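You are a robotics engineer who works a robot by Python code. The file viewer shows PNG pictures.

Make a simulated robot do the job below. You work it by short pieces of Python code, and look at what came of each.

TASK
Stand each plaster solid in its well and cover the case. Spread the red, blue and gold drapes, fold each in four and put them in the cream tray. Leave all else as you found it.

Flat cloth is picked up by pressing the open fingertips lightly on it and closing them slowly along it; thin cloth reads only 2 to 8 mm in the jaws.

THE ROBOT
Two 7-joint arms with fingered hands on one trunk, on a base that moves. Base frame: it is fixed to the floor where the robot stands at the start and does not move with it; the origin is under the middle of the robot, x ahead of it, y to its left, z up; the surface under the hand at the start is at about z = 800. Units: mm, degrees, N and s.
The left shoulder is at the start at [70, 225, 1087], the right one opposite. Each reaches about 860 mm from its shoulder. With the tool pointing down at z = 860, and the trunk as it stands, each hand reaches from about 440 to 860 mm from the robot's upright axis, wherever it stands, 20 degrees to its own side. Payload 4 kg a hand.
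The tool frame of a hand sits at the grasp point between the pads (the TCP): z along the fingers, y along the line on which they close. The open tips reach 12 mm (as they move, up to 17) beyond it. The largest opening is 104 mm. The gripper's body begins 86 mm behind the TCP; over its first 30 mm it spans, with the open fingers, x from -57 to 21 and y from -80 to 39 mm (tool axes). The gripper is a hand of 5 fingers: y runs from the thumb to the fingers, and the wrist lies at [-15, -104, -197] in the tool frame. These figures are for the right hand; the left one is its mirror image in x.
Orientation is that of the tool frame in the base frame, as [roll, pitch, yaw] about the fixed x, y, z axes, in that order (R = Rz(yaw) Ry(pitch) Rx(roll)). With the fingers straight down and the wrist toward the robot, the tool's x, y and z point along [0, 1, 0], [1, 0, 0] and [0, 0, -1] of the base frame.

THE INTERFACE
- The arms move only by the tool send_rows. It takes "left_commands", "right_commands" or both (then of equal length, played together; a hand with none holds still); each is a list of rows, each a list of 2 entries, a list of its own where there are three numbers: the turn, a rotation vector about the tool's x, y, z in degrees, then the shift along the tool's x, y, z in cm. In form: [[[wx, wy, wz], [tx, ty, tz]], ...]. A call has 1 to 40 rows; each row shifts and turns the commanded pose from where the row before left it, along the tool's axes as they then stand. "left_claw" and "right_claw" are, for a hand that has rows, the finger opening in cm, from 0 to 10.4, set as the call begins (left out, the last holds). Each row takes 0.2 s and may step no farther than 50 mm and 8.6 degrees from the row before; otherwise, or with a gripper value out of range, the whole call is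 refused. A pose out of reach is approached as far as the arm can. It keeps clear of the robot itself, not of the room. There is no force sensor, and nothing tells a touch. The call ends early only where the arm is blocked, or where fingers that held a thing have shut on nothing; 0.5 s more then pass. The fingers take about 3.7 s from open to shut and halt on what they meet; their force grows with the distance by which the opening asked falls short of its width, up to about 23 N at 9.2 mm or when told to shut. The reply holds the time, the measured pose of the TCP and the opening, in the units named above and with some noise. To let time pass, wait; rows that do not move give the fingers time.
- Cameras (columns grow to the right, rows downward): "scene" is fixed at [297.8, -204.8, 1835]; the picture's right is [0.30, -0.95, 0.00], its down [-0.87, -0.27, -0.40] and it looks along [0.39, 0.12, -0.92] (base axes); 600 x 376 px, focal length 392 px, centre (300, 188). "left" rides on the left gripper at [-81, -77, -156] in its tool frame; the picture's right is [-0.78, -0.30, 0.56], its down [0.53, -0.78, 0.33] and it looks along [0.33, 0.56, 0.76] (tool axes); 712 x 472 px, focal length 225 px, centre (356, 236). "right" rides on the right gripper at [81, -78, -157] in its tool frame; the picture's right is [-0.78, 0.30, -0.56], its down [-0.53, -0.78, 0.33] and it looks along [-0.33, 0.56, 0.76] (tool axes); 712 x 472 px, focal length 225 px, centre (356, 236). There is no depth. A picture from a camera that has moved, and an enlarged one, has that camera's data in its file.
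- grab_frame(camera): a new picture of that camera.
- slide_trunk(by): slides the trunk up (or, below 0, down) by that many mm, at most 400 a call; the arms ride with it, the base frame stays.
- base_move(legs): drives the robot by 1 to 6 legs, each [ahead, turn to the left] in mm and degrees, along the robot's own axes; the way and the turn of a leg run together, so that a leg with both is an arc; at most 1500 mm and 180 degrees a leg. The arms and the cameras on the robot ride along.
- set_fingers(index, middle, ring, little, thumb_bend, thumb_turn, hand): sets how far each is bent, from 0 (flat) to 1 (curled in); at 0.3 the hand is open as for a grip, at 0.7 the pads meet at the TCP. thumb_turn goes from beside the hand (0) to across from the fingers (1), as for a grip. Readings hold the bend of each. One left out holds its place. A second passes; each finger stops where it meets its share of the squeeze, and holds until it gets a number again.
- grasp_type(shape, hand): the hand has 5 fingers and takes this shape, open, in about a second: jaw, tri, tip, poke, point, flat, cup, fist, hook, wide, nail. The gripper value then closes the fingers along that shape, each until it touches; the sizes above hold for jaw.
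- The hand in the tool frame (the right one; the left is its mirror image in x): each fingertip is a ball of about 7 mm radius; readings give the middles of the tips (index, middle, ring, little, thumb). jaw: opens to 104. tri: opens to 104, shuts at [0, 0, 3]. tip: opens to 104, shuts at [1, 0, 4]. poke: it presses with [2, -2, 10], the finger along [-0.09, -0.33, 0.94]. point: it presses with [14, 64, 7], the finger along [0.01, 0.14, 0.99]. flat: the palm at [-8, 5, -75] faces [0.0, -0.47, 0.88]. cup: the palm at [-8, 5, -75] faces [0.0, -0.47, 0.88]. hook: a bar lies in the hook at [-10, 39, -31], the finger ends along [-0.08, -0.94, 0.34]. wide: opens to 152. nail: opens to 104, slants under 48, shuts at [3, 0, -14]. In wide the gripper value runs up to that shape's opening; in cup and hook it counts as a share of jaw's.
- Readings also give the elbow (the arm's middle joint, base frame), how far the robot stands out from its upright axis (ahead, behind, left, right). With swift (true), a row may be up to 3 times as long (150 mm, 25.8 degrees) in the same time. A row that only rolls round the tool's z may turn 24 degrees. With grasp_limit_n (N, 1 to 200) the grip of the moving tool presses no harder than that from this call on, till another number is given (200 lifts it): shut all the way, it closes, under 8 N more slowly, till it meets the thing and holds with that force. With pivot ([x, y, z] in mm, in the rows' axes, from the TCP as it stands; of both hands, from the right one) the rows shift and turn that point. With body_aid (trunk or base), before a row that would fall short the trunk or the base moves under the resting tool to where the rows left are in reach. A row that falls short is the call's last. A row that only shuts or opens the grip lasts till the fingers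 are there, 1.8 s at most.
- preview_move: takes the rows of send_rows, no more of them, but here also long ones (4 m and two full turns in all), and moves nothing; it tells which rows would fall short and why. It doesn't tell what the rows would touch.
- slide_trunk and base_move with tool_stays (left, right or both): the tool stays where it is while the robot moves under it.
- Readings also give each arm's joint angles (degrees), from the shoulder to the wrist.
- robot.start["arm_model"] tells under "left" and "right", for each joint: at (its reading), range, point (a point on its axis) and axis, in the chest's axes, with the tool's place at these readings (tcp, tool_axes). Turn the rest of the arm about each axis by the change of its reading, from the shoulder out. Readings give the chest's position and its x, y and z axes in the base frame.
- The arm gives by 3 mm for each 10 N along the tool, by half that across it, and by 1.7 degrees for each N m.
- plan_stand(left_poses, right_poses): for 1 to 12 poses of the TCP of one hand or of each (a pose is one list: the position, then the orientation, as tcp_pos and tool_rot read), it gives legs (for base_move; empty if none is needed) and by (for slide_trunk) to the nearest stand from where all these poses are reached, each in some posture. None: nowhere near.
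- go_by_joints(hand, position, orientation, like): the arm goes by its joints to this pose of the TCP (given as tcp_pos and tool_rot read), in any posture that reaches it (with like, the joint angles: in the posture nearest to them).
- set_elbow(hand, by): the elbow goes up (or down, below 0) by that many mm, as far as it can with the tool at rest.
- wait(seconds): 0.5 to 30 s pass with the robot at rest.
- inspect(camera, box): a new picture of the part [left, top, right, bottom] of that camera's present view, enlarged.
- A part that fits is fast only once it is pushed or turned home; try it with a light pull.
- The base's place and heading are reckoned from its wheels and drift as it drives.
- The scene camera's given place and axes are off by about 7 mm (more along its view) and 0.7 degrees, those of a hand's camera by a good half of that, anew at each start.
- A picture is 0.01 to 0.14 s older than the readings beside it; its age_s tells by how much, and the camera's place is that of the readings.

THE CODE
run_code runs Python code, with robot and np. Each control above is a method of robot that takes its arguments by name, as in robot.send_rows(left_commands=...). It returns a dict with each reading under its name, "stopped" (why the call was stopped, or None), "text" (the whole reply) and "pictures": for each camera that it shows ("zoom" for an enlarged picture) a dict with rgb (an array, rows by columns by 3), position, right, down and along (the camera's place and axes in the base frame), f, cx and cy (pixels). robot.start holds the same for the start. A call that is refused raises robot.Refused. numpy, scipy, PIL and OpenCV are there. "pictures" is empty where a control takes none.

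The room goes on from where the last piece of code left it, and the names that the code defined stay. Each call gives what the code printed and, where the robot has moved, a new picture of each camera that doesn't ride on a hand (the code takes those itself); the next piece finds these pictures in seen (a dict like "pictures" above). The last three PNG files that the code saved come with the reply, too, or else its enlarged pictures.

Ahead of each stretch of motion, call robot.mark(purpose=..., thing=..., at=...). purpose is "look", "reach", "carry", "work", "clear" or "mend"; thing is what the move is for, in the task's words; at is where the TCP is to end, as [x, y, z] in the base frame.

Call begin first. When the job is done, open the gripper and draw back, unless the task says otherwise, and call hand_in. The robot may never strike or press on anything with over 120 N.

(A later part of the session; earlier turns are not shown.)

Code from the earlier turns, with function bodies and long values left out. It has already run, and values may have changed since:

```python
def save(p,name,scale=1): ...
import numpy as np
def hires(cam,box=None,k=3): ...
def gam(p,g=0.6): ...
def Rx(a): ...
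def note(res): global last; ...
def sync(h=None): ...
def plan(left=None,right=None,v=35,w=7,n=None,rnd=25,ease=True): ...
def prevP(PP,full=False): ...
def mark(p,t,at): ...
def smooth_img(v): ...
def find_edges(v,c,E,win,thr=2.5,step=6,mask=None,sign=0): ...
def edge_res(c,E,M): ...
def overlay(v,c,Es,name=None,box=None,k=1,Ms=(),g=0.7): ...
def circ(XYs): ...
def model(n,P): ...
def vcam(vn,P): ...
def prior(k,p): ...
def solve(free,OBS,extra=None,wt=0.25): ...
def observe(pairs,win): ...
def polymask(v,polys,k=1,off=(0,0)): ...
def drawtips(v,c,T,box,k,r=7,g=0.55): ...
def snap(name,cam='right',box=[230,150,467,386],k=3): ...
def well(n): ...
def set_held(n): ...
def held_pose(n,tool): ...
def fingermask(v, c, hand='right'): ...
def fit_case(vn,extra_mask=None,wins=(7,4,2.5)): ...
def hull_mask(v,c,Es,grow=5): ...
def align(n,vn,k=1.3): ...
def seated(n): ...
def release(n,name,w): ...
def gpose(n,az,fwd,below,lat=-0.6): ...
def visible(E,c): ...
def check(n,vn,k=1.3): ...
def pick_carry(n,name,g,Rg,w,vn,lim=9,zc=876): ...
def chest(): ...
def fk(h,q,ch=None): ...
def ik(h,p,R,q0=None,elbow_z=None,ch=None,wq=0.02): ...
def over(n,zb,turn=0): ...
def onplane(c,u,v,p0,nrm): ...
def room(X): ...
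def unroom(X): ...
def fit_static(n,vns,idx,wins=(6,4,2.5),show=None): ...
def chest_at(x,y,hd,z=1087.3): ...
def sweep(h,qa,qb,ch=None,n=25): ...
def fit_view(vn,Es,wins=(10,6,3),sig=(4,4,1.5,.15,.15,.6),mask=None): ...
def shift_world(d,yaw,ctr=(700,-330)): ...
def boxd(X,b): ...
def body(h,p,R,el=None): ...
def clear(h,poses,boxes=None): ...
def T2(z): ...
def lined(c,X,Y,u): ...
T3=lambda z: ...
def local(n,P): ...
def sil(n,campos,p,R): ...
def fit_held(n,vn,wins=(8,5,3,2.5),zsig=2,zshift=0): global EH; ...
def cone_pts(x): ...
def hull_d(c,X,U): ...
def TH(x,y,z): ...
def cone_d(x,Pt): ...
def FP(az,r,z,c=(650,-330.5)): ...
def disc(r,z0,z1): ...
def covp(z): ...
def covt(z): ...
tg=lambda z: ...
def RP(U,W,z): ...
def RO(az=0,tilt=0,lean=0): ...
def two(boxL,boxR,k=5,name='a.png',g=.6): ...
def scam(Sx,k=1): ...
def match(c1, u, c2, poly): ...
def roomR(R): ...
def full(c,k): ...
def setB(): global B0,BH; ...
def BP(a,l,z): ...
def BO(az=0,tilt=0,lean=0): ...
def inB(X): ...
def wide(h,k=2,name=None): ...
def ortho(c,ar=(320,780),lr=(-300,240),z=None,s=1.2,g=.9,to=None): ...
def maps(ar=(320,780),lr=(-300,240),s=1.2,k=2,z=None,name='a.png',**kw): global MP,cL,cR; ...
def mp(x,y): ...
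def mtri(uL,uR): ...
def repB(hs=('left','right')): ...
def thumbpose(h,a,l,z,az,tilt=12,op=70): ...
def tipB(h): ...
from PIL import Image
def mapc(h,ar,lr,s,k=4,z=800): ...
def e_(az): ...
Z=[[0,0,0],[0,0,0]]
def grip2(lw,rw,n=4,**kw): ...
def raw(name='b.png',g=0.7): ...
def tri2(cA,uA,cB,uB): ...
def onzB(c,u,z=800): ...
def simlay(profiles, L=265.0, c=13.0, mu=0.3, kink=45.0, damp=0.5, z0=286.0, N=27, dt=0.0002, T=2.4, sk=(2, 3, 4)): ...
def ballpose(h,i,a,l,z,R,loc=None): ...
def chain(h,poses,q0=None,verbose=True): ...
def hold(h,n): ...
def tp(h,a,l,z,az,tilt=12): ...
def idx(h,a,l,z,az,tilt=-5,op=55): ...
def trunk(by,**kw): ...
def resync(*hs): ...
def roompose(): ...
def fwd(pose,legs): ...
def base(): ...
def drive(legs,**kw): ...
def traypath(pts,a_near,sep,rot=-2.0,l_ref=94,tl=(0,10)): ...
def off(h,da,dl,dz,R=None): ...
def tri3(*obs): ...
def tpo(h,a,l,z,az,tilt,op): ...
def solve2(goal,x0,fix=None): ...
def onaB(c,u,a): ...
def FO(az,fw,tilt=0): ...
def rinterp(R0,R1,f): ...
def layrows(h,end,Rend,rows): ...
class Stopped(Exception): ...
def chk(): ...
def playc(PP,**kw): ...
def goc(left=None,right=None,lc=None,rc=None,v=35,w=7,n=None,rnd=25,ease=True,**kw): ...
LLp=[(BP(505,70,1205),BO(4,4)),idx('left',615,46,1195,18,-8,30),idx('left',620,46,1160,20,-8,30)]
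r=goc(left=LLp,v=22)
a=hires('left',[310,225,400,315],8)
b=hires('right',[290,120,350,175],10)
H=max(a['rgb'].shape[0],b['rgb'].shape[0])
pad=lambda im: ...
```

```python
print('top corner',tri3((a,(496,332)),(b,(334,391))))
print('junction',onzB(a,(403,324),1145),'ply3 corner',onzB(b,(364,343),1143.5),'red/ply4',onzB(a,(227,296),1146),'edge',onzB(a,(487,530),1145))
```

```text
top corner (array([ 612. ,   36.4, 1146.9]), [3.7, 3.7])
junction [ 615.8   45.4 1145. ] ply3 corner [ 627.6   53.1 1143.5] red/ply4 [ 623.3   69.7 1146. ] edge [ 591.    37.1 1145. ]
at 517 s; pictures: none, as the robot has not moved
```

```python
r=goc(left=[idx('left',607,42,1159,20,-8,31.6),idx('left',605,41,1151,20,-8,31.6)],v=8)
repB(('left',)); print(tipB('left'))
r=goc(left=[idx('left',618,45,1151,20,-8,31.6),idx('left',628,52,1151.5,20,-8,31.6)],v=6)
repB(('left',)); print(tipB('left'))
maps(ar=(450,700),lr=(-20,240),s=2.2,z=1146)
a=hires('left',[310,225,400,315],8); b=hires('right',[290,120,350,175],10)
H=max(a['rgb'].shape[0],b['rgb'].shape[0]);pad=lambda im:np.pad(im,((0,H-im.shape[0]),(0,0),(0,0)))
Image.fromarray(np.hstack([pad(gam(a,.4)['rgb']),pad(gam(b,.4)['rgb'])])).save('b.png')
```

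```text
t 518.7 stopped: None
  left [ 821.6  -12.9 1160. ] err [0.3 0.3 2.1] 0.3 w 31.7 elb [568.0, 208.0, 1310.0] q [65, 15, -69, 89, 36, -100, 80]
  left B [ 585.1   33.9 1160. ] err [0.3 0.3 2.1] w 31.7 elbow room [ 590.  134. 1310.] q [65, 15, -69, 89, 36, -100, 80]
[[ 605.5   41.  1153.1]
 [ 563.2   25.4 1160.4]]
t 520.6 stopped: None
  left [ 841.3    0.1 1160.3] err [-0.9 -1.3  1.9] 0.3 w 31.4 elb [570.0, 208.0, 1314.0] q [66, 15, -68, 84, 36, -97, 77]
  left B [ 606.6   43.5 1160.3] err [-1.1 -1.1  1.9] w 31.4 elbow room [ 592.  133. 1314.] q [66, 15, -68, 84, 36, -97, 77]
[[ 627.5   51.3 1152.8]
 [ 584.7   35.1 1160.7]]
at 521 s; pictures: scene, a.png, b.png
```

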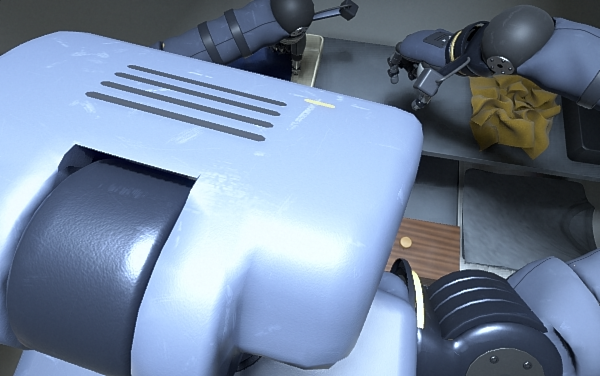

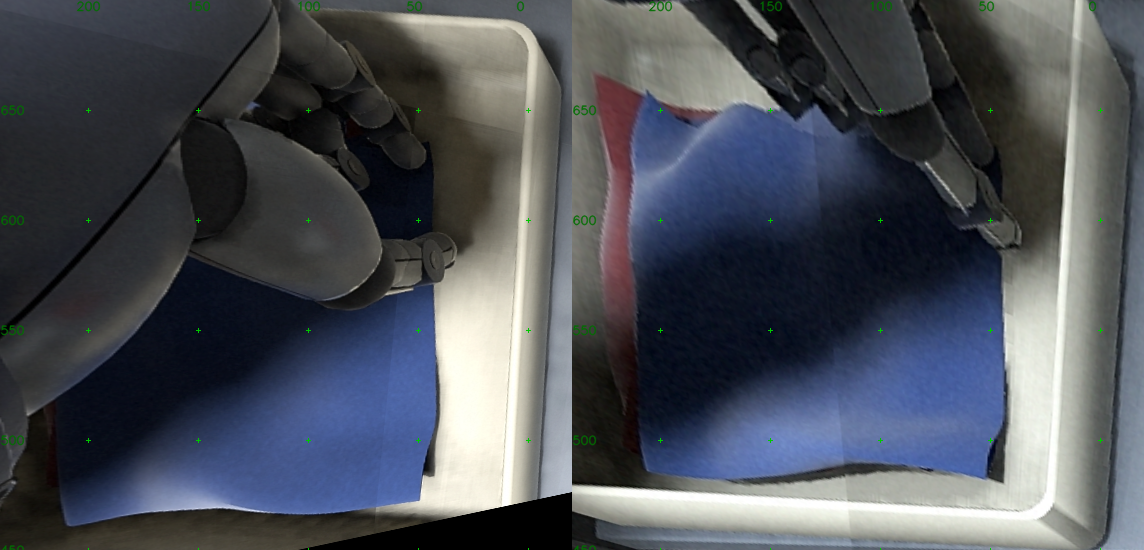

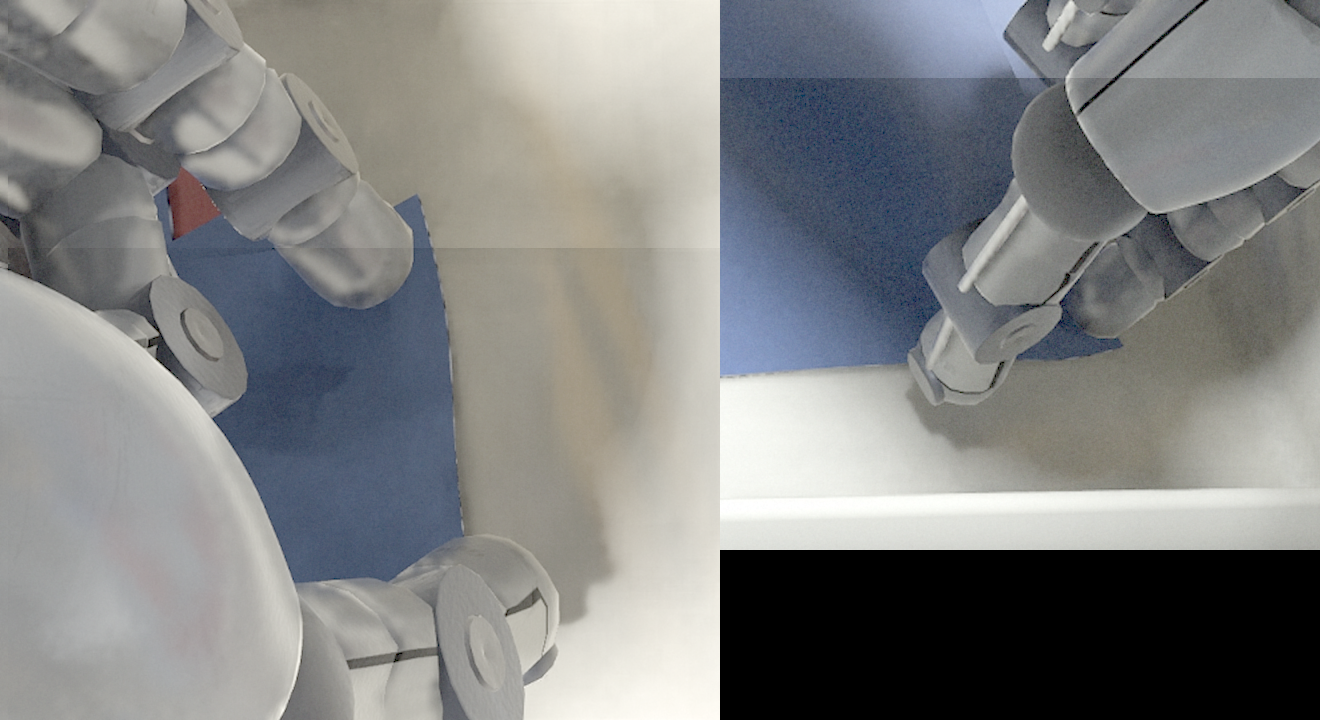

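```python
r=goc(left=[idx('left',629,53,1166,18,-6,31.6),idx('left',636,68,1176,8,0,31.6)],v=10)
repB(('left',)); print(tipB('left'))
maps(ar=(450,700),lr=(-20,240),s=2.2,z=1147)
a=hires('left',[290,195,420,325],6); b=hires('right',[280,100,380,180],7)
H=max(a['rgb'].shape[0],b['rgb'].shape[0]);pad=lambda im:np.pad(im,((0,H-im.shape[0]),(0,0),(0,0)))
Image.fromarray(np.hstack([pad(gam(a,.45)['rgb']),pad(gam(b,.45)['rgb'])])).save('b.png')
```

```text
t 522.2 stopped: None
  left [ 844.7   22.2 1179.5] err [-0.4 -0.2 -0.3] 0.2 w 31.3 elb [554.0, 248.0, 1324.0] q [67, 23, -70, 94, 34, -89, 70]
  left B [ 613.5   64.8 1179.5] err [-0.4 -0.1 -0.3] w 31.3 elbow room [ 581.  175. 1324.] q [67, 23, -70, 94, 34, -89, 70]
[[ 635.    67.6 1175. ]
 [ 590.5   61.1 1176.7]]
at 522 s; pictures: scene, a.png, b.png
```

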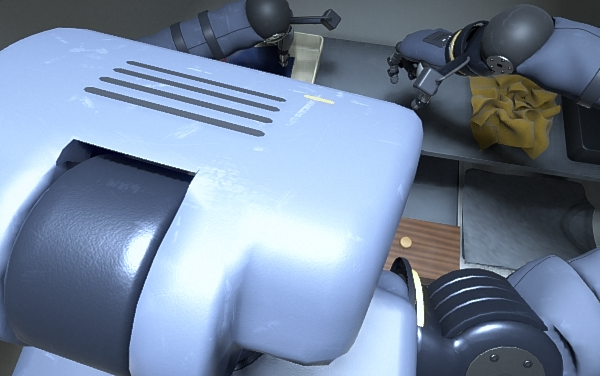

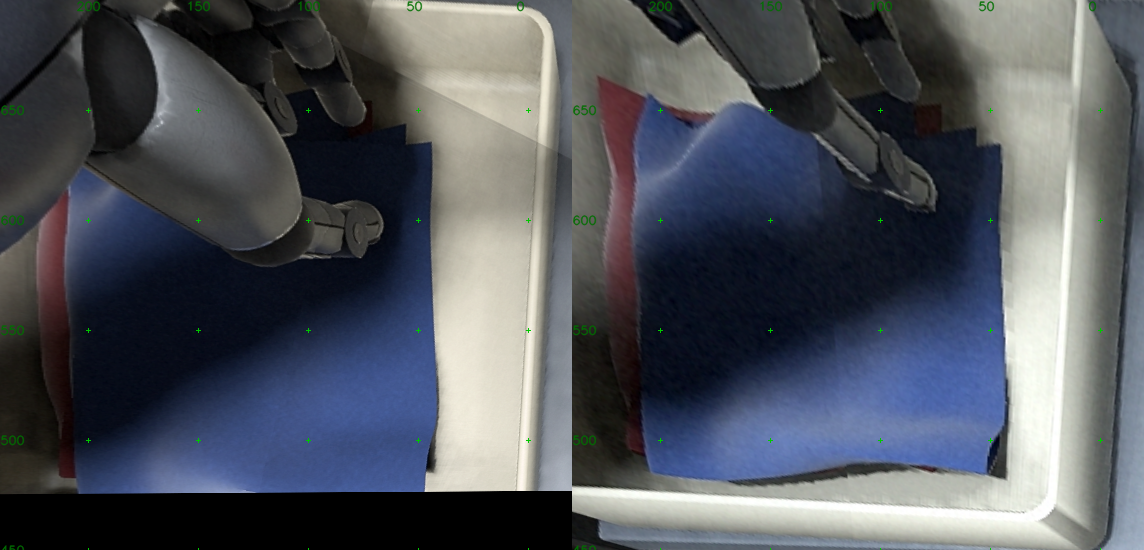

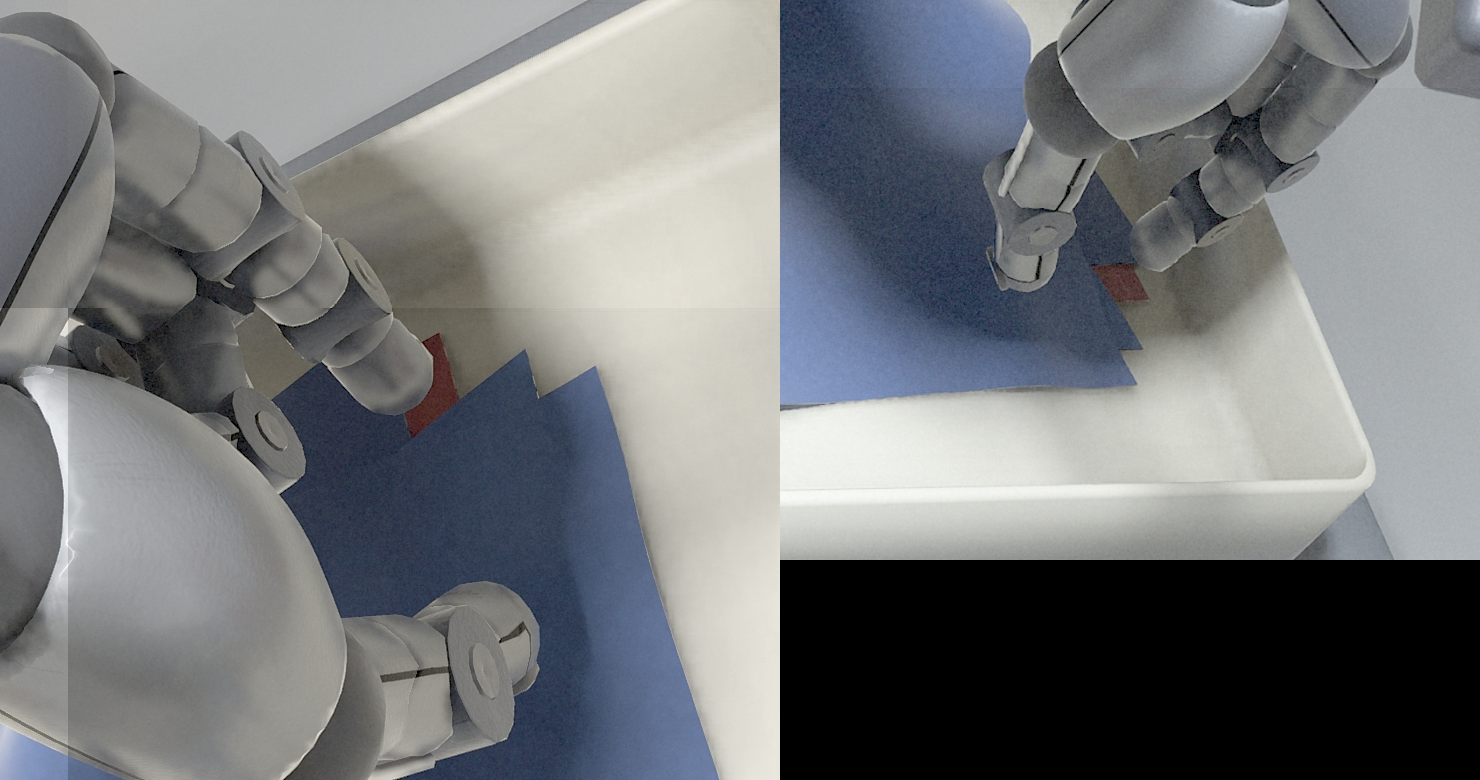

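```python
LLp=[(BP(612,75,1205),BO(12,0)),(BP(615,150,1222),BO(30,0))]
chain('left',LLp+[(BP(625,150,1175),BO(40,0)),(BP(635,175,1180),BO(40,0))])
PP=plan(left=LLp,v=20); assert prevP(PP)
r=playc(PP,lc=45)
repB(('left',))
maps(ar=(520,700),lr=(20,260),s=2.5,z=1165)
raw('b.png')
```

```text
left [ 612.   75. 1205.] err 0.0 [ 69.  23. -68.  95.  35. -94.  72.] elbow [ 366.  337. 1334.]
   left [ 615.  150. 1222.] err 0.0 [  69.   28.  -65.   96.   34. -103.   81.] elbow [ 356.  365. 1341.]
   left [ 625.  150. 1175.] err 0.0 [  66.   24.  -67.   89.   30. -104.   90.] elbow [ 358.  344. 1321.]
   left [ 635.  175. 1180.] err 0.0 [  66.   27.  -66.   88.   31. -102.   87.] elbow [ 354.  359. 1326.]
preview 8 rows: every row is in reach
t 524.2 stopped: None
  left [ 831.7  106.1 1221.7] err [-0.7 -0.4 -0.3] 0.2 w 44.2 elb [543.0, 277.0, 1341.0] q [70, 28, -65, 96, 35, -104, 82]
  left B [ 614.3  149.7 1221.7] err [-0.7 -0.3 -0.3] w 44.2 elbow room [ 574.  205. 1341.] q [70, 28, -65, 96, 35, -104, 82]
at 524 s; pictures: scene, a.png, b.png
```

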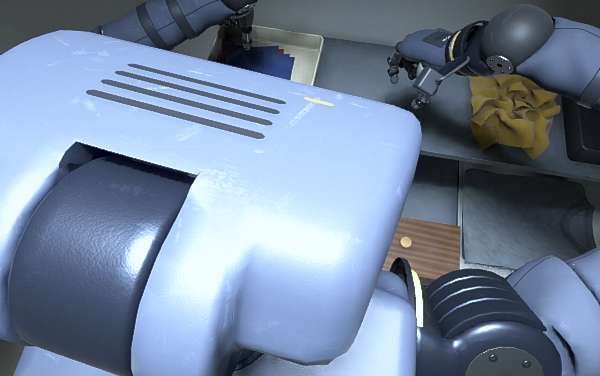

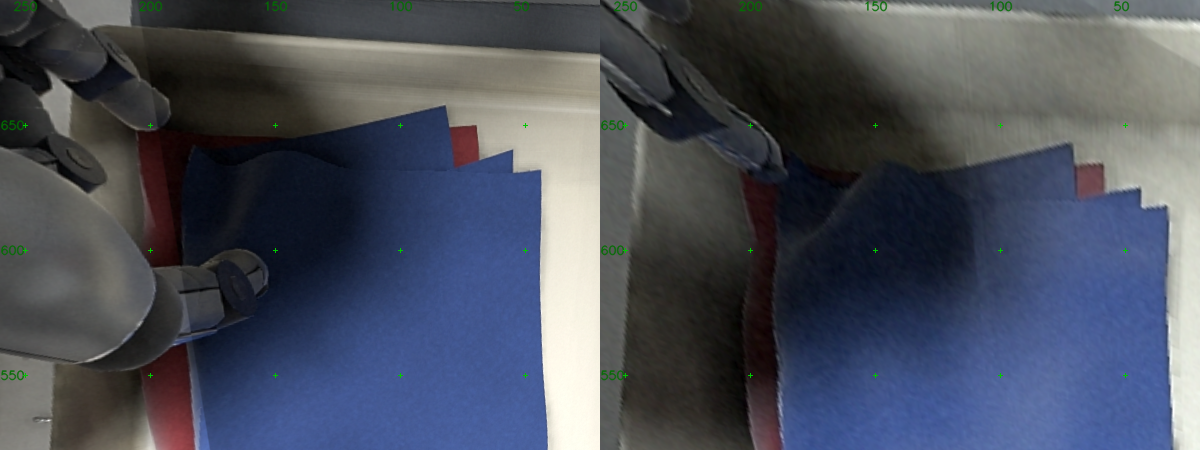

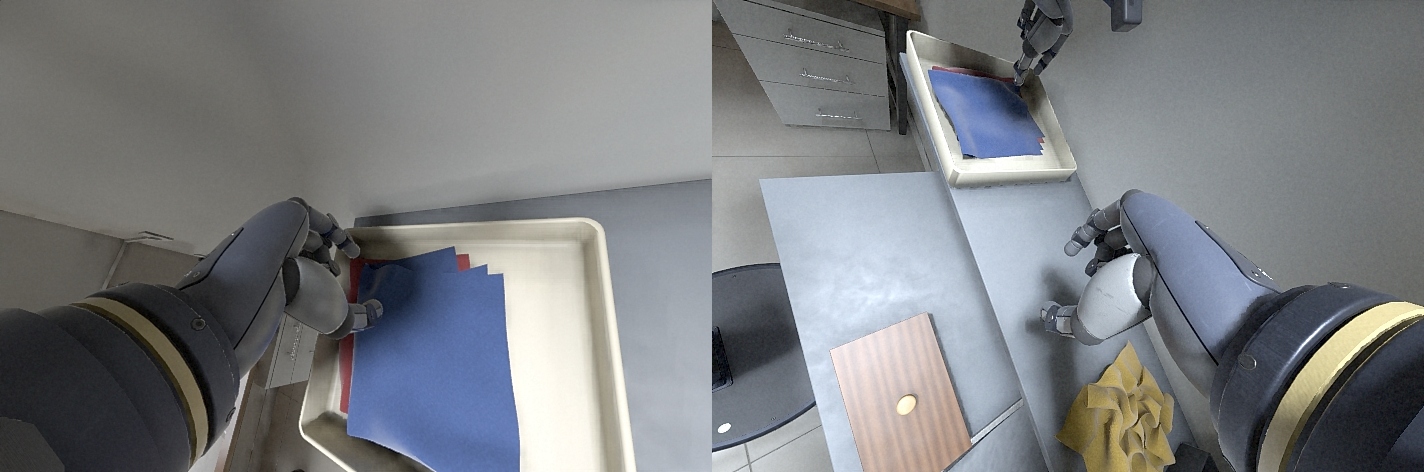

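```python
a=hires('left',[345,235,515,315],8); b=hires('right',[270,65,345,165],7)
ia=gam(a,.4)['rgb']; ib=gam(b,.45)['rgb']
Image.fromarray(ia).save('a.png'); Image.fromarray(ib).save('b.png')
```

```text
at 524 s; pictures: a.png, b.png
```

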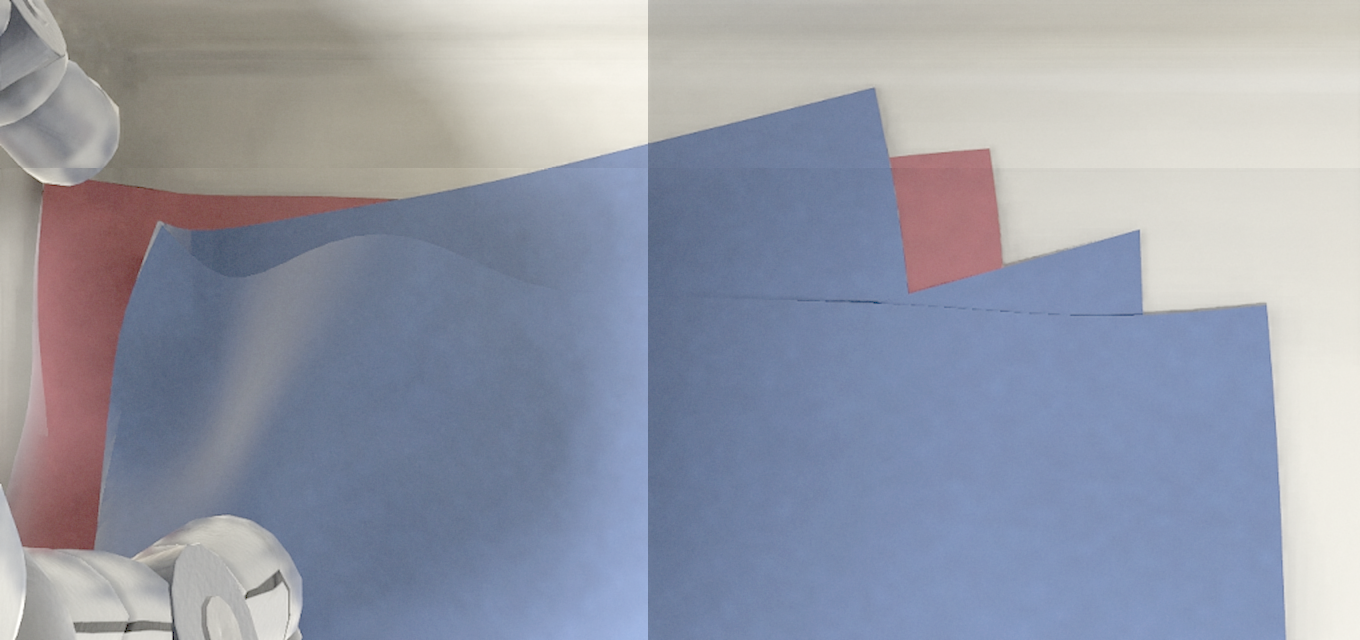

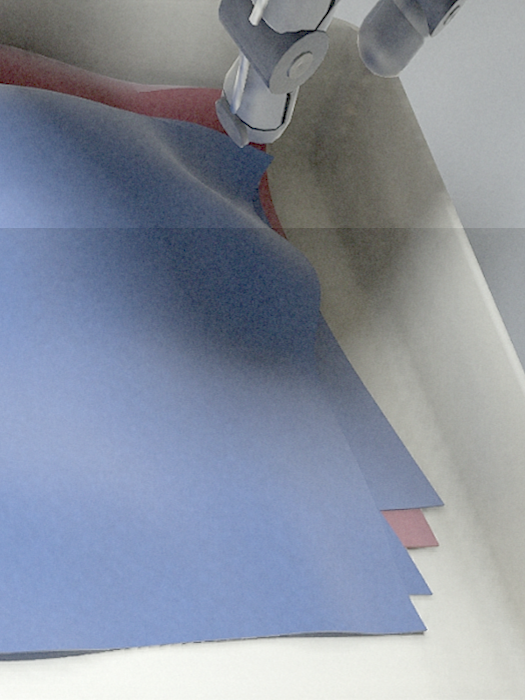

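```python
print('ply4',tri3((a,(875,88)),(b,(444,505))))
print('red',tri3((a,(989,149)),(b,(438,546))))
print('ply3',tri3((a,(1140,230)),(b,(431,594))))
print('top',tri3((a,(1266,304)),(b,(426,632))))
print('crease',tri3((a,(160,222)),(b,(272,158))))
print('hump',tri3((a,(380,234)),(b,(316,275))))
T=np.array([628.,48.5]); I=np.array([654.,91.]); d=I-T; az=np.degrees(np.arctan2(d[1],d[0])); print(az,np.linalg.norm(d)-13.5)
C=(T+I)/2
LLp=[(BP(630,100,1215),BO(48,0)),(BP(C[0],C[1],1172),BO(az,3))]
chain('left',LLp+[(BP(C[0],C[1],1155),BO(az,3))]);PP=plan(left=LLp,v=18); print(prevP(PP))
```

```text
ply4 (array([ 662.3,   89.2, 1147.6]), [1.5, 1.5])
red (array([ 654.6,   76.7, 1145.9]), [1.4, 1.4])
ply3 (array([ 644.7,   61.4, 1145.1]), [1.3, 1.3])
top (array([ 636.7,   49.5, 1144.9]), [0.9, 0.9])
crease (array([ 640.9,  185.5, 1163.9]), [4.3, 4.3])
hump (array([ 639.8,  150.1, 1161.8]), [3.2, 3.2])
58.543176642444756 36.32218381404011
   left [ 630.  100. 1215.] err 0.0 [  71.   14.  -67.   81.   30. -113.   96.] elbow [ 384.  286. 1342.]
   left [ 641.   70. 1172.] err 0.0 [  70.    4.  -70.   66.   25. -112.  105.] elbow [ 386.  229. 1330.]
   left [ 641.   70. 1155.] err 0.0 [  68.    4.  -71.   66.   24. -111.  106.] elbow [ 383.  228. 1322.]
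preview 8 rows: every row is in reach
True
at 524 s; pictures: scene
```

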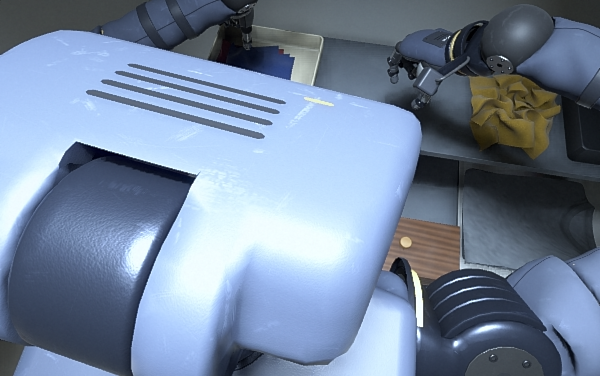

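```python
T=np.array([627.,54.]); I=np.array([656.,95.]); d=I-T; az=np.degrees(np.arctan2(d[1],d[0]))-1; op=np.linalg.norm(d)-13.5; C=(T+I)/2; print(az,op)
LLp=[(BP(628,105,1212),BO(44,0)),(BP(C[0],C[1],1168),BO(az,3))]
mark('mend','blue drape: draw its corners together',LLp[-1][0])
r=goc(left=LLp,v=18,lc=op)
repB(('left',)); print(tipB('left'))
maps(ar=(560,720),lr=(-10,200),s=2.8,z=1146)
raw('b.png')
```

```text
53.727578551401606 36.71951811795888
t 526.1 stopped: None
  left [ 870.4   36.3 1167.7] err [-0.3  0.  -0.3] 0.2 w 35.9 elb [592.0, 166.0, 1335.0] q [71, 7, -74, 70, 29, -109, 104]
  left B [ 641.2   74.6 1167.7] err [-0.3  0.1 -0.3] w 35.9 elbow room [ 608.   89. 1335.] q [71, 7, -74, 70, 29, -109, 104]
[[ 656.1   95.5 1164.5]
 [ 625.5   54.1 1163.2]]
at 526 s; pictures: scene, a.png, b.png
```

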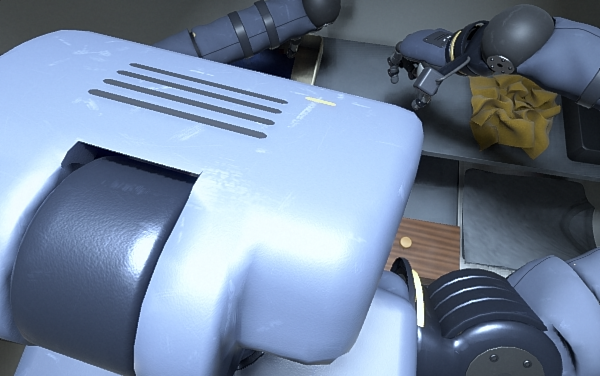

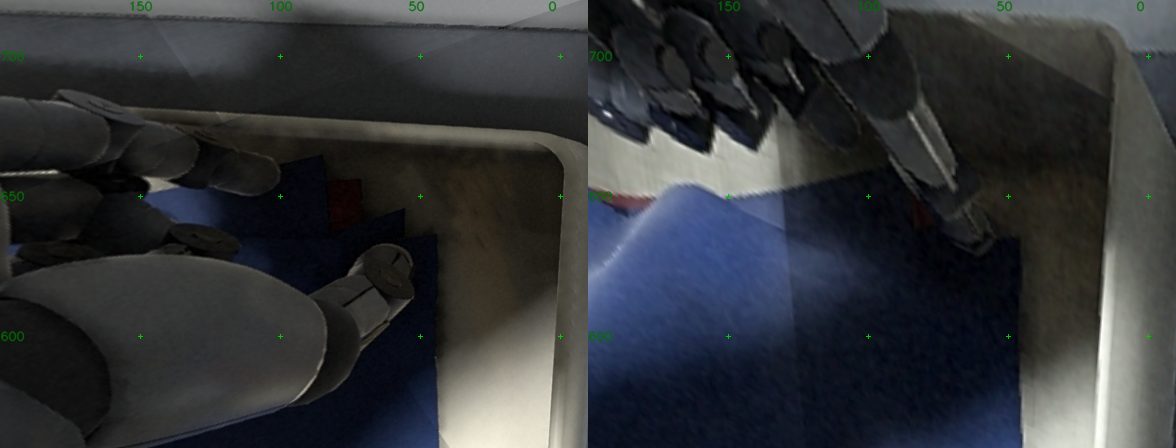

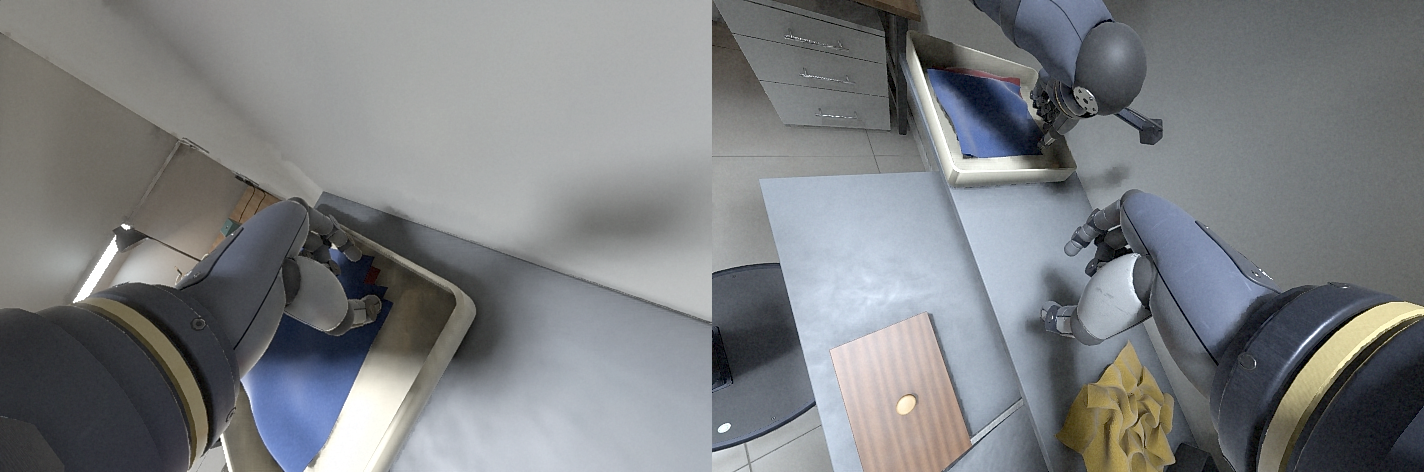

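```python
Rq=FO(az,6,-1)
r=goc(left=[(BP(641,72,1163),Rq),(BP(641,72,1155.5),Rq)],v=6)
repB(('left',)); print(tipB('left'))
a=hires('left',[310,215,420,335],6); save(gam(a,.4),'a.png')
```

```text
t 527.6 stopped: None
  left [ 870.    33.2 1158. ] err [-0.6 -0.5  2.5] 0.2 w 36.1 elb [584.1, 177.0, 1323.0] q [68, 10, -73, 74, 26, -106, 108]
  left B [ 640.3   71.6 1158. ] err [-0.7 -0.4  2.5] w 36.1 elbow room [ 602.  101. 1323.] q [68, 10, -73, 74, 26, -106, 108]
[[ 655.5   92.3 1154.6]
 [ 626.3   52.  1154.3]]
at 528 s; pictures: scene, a.png
```

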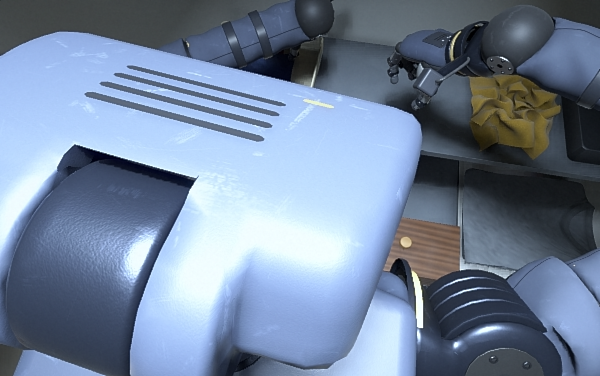

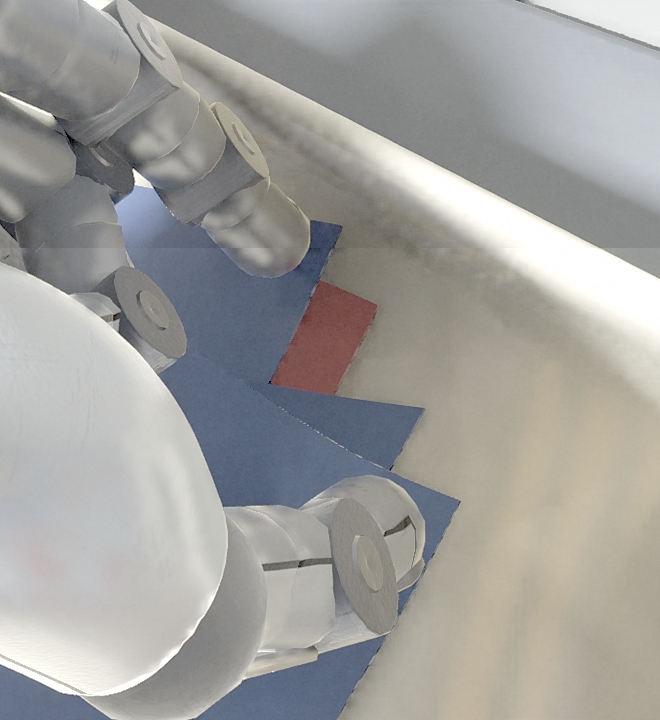

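```python
r=robot.send_rows(left_commands=[Z]*2,left_claw=2.2); note(r); print(r['stopped'])
repB(('left',)); print(tipB('left'))
a=hires('left',[310,215,420,335],6); save(gam(a,.4),'a.png')
maps(ar=(450,720),lr=(-10,250),s=2.2,z=1146,name='b.png')
```

```text
None
  left B [ 640.6   71.4 1157.5] err [-0.4 -0.6  2. ] w 20.4 elbow room [ 602.  101. 1323.] q [68, 10, -73, 74, 26, -106, 108]
[[ 651.9   86.4 1154.1]
 [ 630.8   57.6 1153.9]]
at 529 s; pictures: scene, a.png, b.png
```

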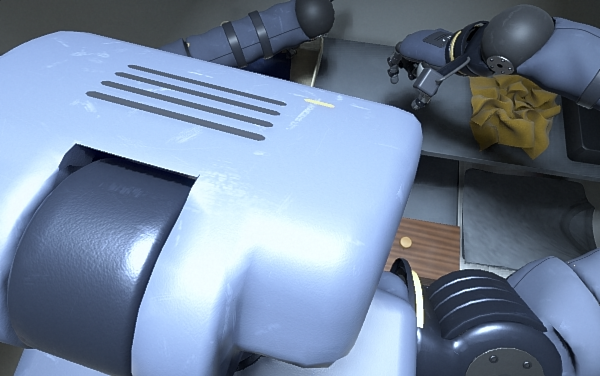

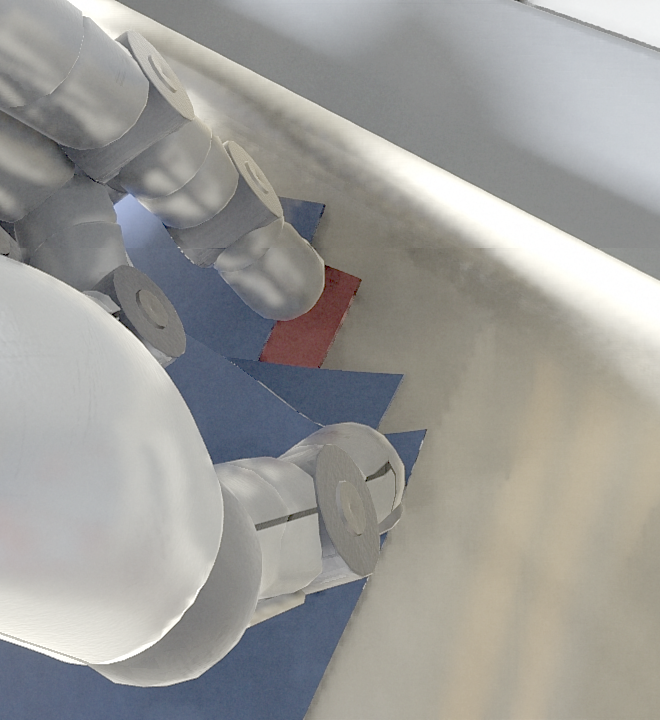

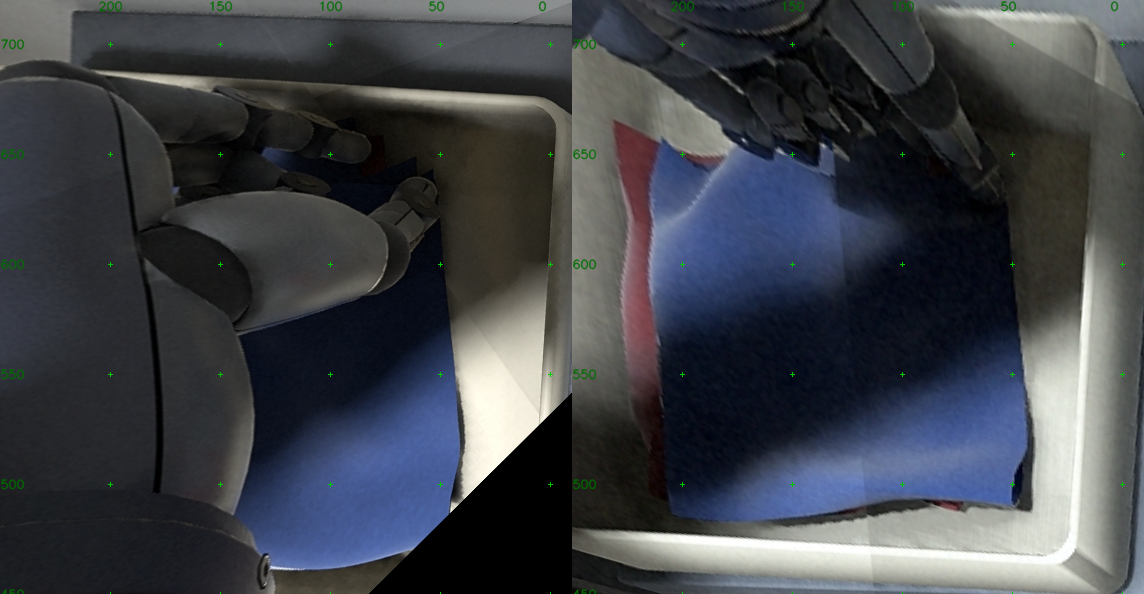

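```python
sync('left')
az=56; Rq=FO(az,6,-5.5); C=np.array([643.,78.5])
r=goc(left=[(BP(641,72,1164),FO(54,6,-2))],n=1)
r=goc(left=[(BP(C[0],C[1],1164),Rq)],n=3,lc=34)
r=goc(left=[(BP(C[0],C[1],1152.8),Rq)],v=6)
repB(('left',)); print(tipB('left'))
a=hires('left',[310,215,420,335],6); save(gam(a,.4),'b.png')
r=robot.send_rows(left_commands=[Z]*2,left_claw=2.4); note(r); print(r['stopped'])
repB(('left',)); print(tipB('left'))
a=hires('left',[310,215,420,335],6); save(gam(a,.4),'a.png')
```

```text
t 529.8 stopped: None
  left [ 871.1   34.1 1161.3] err [ 0.5  0.4 -2.7] 0.3 w 20.0 elb [585.0, 178.0, 1325.0] q [69, 10, -72, 74, 27, -107, 107]
t 530.7 stopped: None
  left [ 871.4   40.8 1161.5] err [-0.2  0.3 -2.5] 0.5 w 31.9 elb [583.0, 183.0, 1324.0] q [68, 10, -70, 73, 30, -106, 107]
t 532.0 stopped: None
  left [ 871.9   41.1 1157. ] err [0.3 0.6 4.2] 0.7 w 33.0 elb [582.0, 183.0, 1321.0] q [68, 10, -70, 73, 29, -106, 107]
  left B [ 643.4   79.1 1157. ] err [0.4 0.6 4.2] w 33.0 elbow room [ 601.  107. 1321.] q [68, 10, -70, 73, 29, -106, 107]
[[ 657.5   98.1 1152.3]
 [ 629.3   57.9 1154.5]]
None
  left B [ 643.2   78.2 1154.7] err [ 0.2 -0.3  1.9] w 15.7 elbow room [ 601.  106. 1320.] q [68, 10, -70, 73, 29, -106, 107]
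[[ 649.9   83.8 1154.3]
 [ 640.2   72.3 1156.1]]
at 533 s; pictures: scene, b.png, a.png
```

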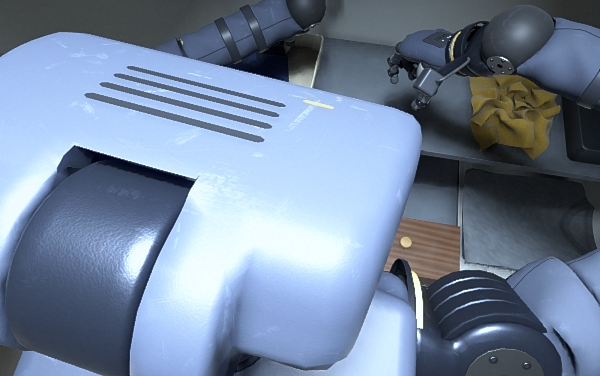

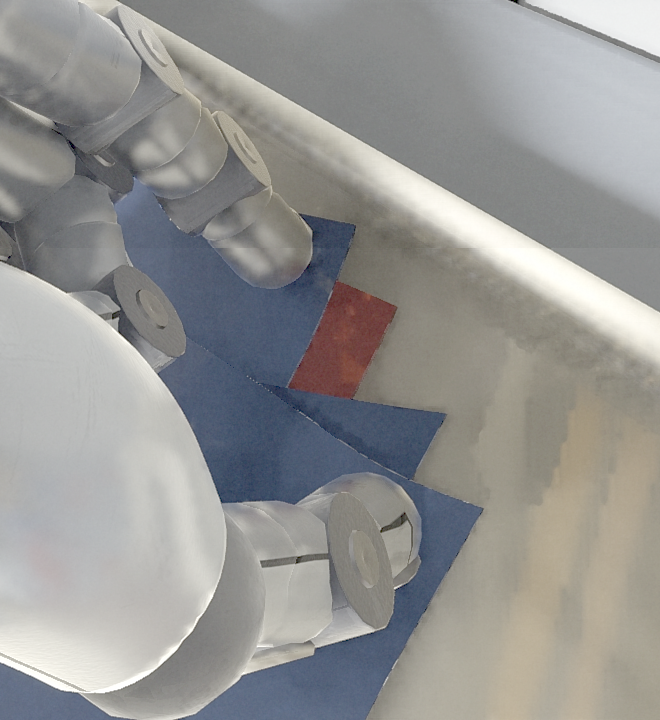

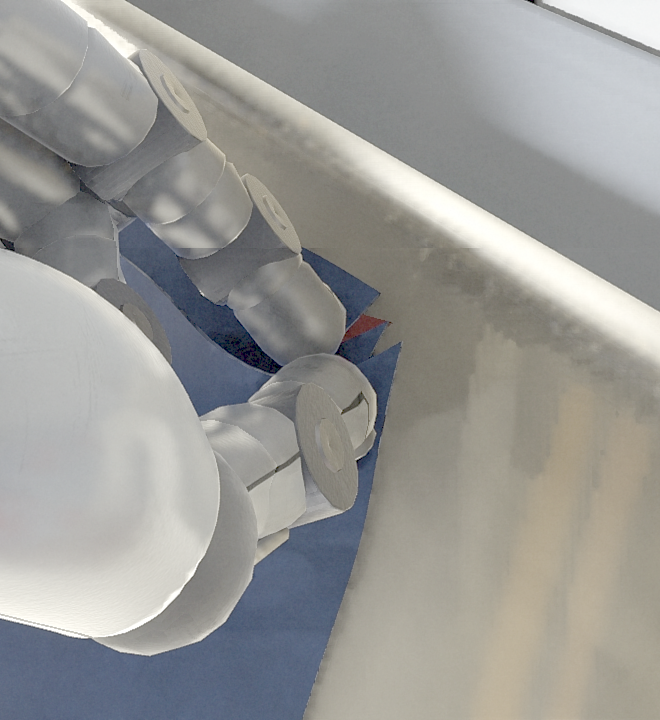

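```python
r=goc(left=[(BP(643,78.5,1164),Rq)],n=2)
a=hires('left',[310,215,420,335],6); save(gam(a,.4),'b.png')
repB(('left',))
r=robot.send_rows(left_commands=[Z]*1,left_claw=2.6); note(r); print(r['stopped']); sync('left')
r=goc(left=[(BP(641,78,1182),FO(50,6,-3)),(BP(630,80,1215),BO(25,0))],v=16)
repB(('left',))
maps(ar=(440,720),lr=(-20,250),s=2.1,z=1148)
```

```text
t 534.2 stopped: None
  left [ 871.5   40.7 1161.8] err [-0.1  0.2 -2.2] 0.3 w 15.4 elb [583.0, 183.0, 1323.0] q [68, 10, -69, 73, 29, -106, 107]
  left B [ 643.    78.7 1161.8] err [-0.   0.2 -2.2] w 15.4 elbow room [ 602.  107. 1323.] q [68, 10, -69, 73, 29, -106, 107]
None
t 536.7 stopped: None
  left [ 858.9   40.1 1215. ] err [0.4 0.2 0. ] 0.3 w 26.0 elb [573.0, 232.0, 1353.0] q [73, 19, -71, 88, 36, -99, 82]
  left B [ 630.4   80.2 1215. ] err [0.4 0.2 0. ] w 26.0 elbow room [ 598.  157. 1353.] q [73, 19, -71, 88, 36, -99, 82]
at 537 s; pictures: scene, b.png, a.png
```

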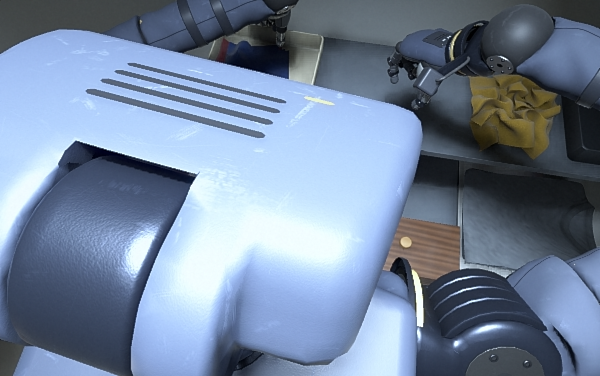

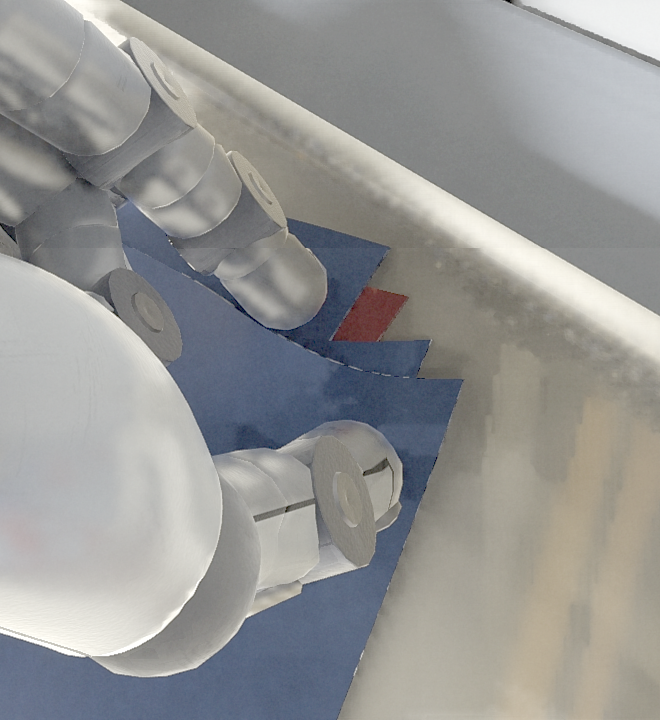

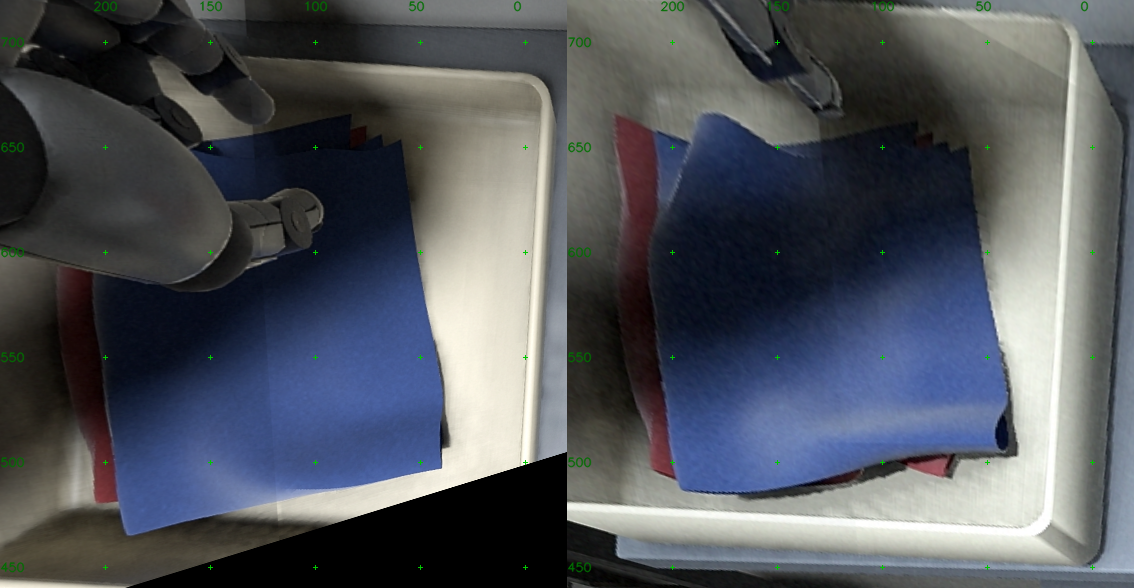

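```python
b=hires('right',[200,45,350,175],6); save(gam(b,.45),'a.png')
c=hires('scene',[190,10,330,100],6); save(gam(c,.5),'b.png')
```

```text
at 537 s; pictures: a.png, b.png
```

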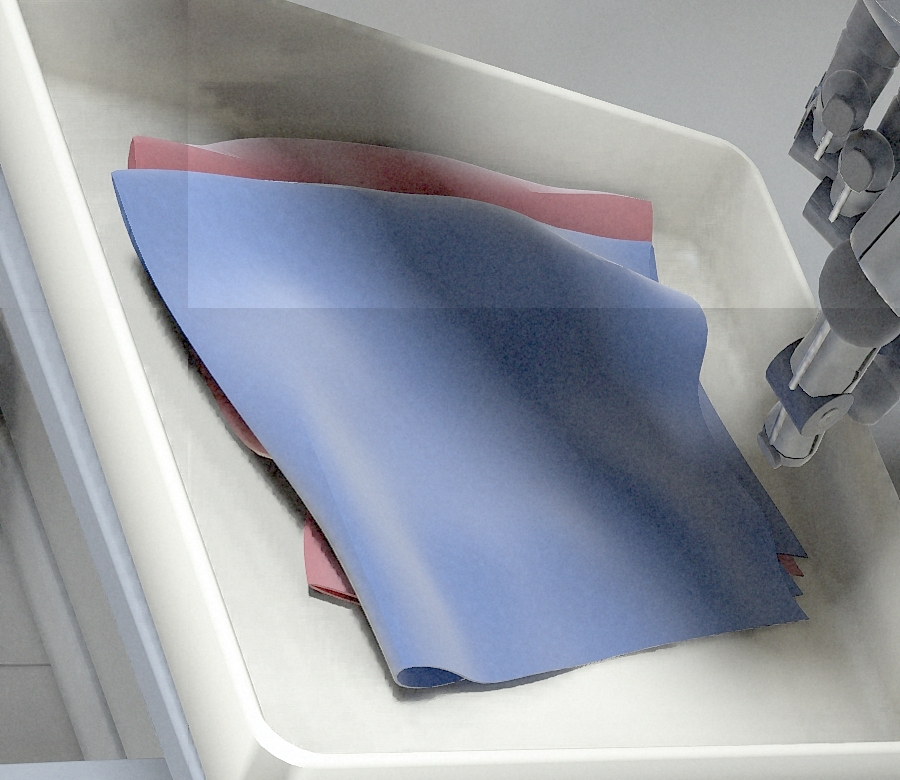

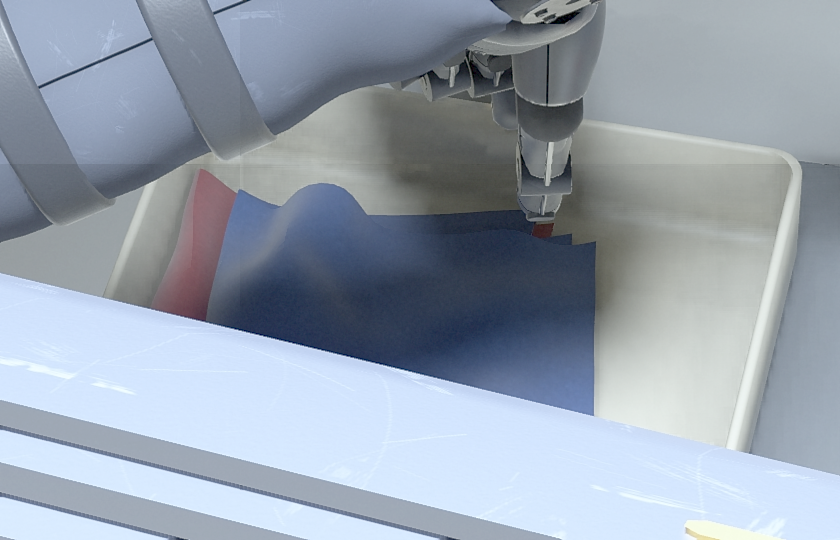

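```python
LLp=[(BP(632,110,1182),BO(12,0)),(BP(633,128,1170),BO(10,0))]
mark('work','blue drape: smooth the fold',BP(633,200,1168))
r=goc(left=LLp,v=14,lc=8)
r=goc(left=[(BP(633,170,1167),BO(10,0)),(BP(633,200,1167),BO(10,0)),(BP(632,203,1190),BO(8,0)),(BP(600,190,1235),BO(0,0))],v=12,rnd=6)
repB(('left',))
b=hires('right',[200,45,350,175],6); save(gam(b,.45),'a.png')
maps(ar=(440,720),lr=(-20,250),s=2.1,z=1150,name='b.png')
```

```text
t 538.6 stopped: None
  left [ 853.7   88.  1169.7] err [ 0.   0.3 -0.3] 0.4 w 8.9 elb [533.0, 288.0, 1337.0] q [68, 31, -72, 93, 38, -83, 68]
t 542.0 stopped: None
  left [ 811.3  144.7 1235.2] err [0.2 1.1 0.2] 0.2 w 5.6 elb [482.0, 350.0, 1369.0] q [72, 46, -67, 105, 50, -81, 55]
  left B [ 600.4  191.1 1235.2] err [0.4 1.1 0.2] w 5.6 elbow room [ 523.  285. 1369.] q [72, 46, -67, 105, 50, -81, 55]
at 542 s; pictures: scene, a.png, b.png
```

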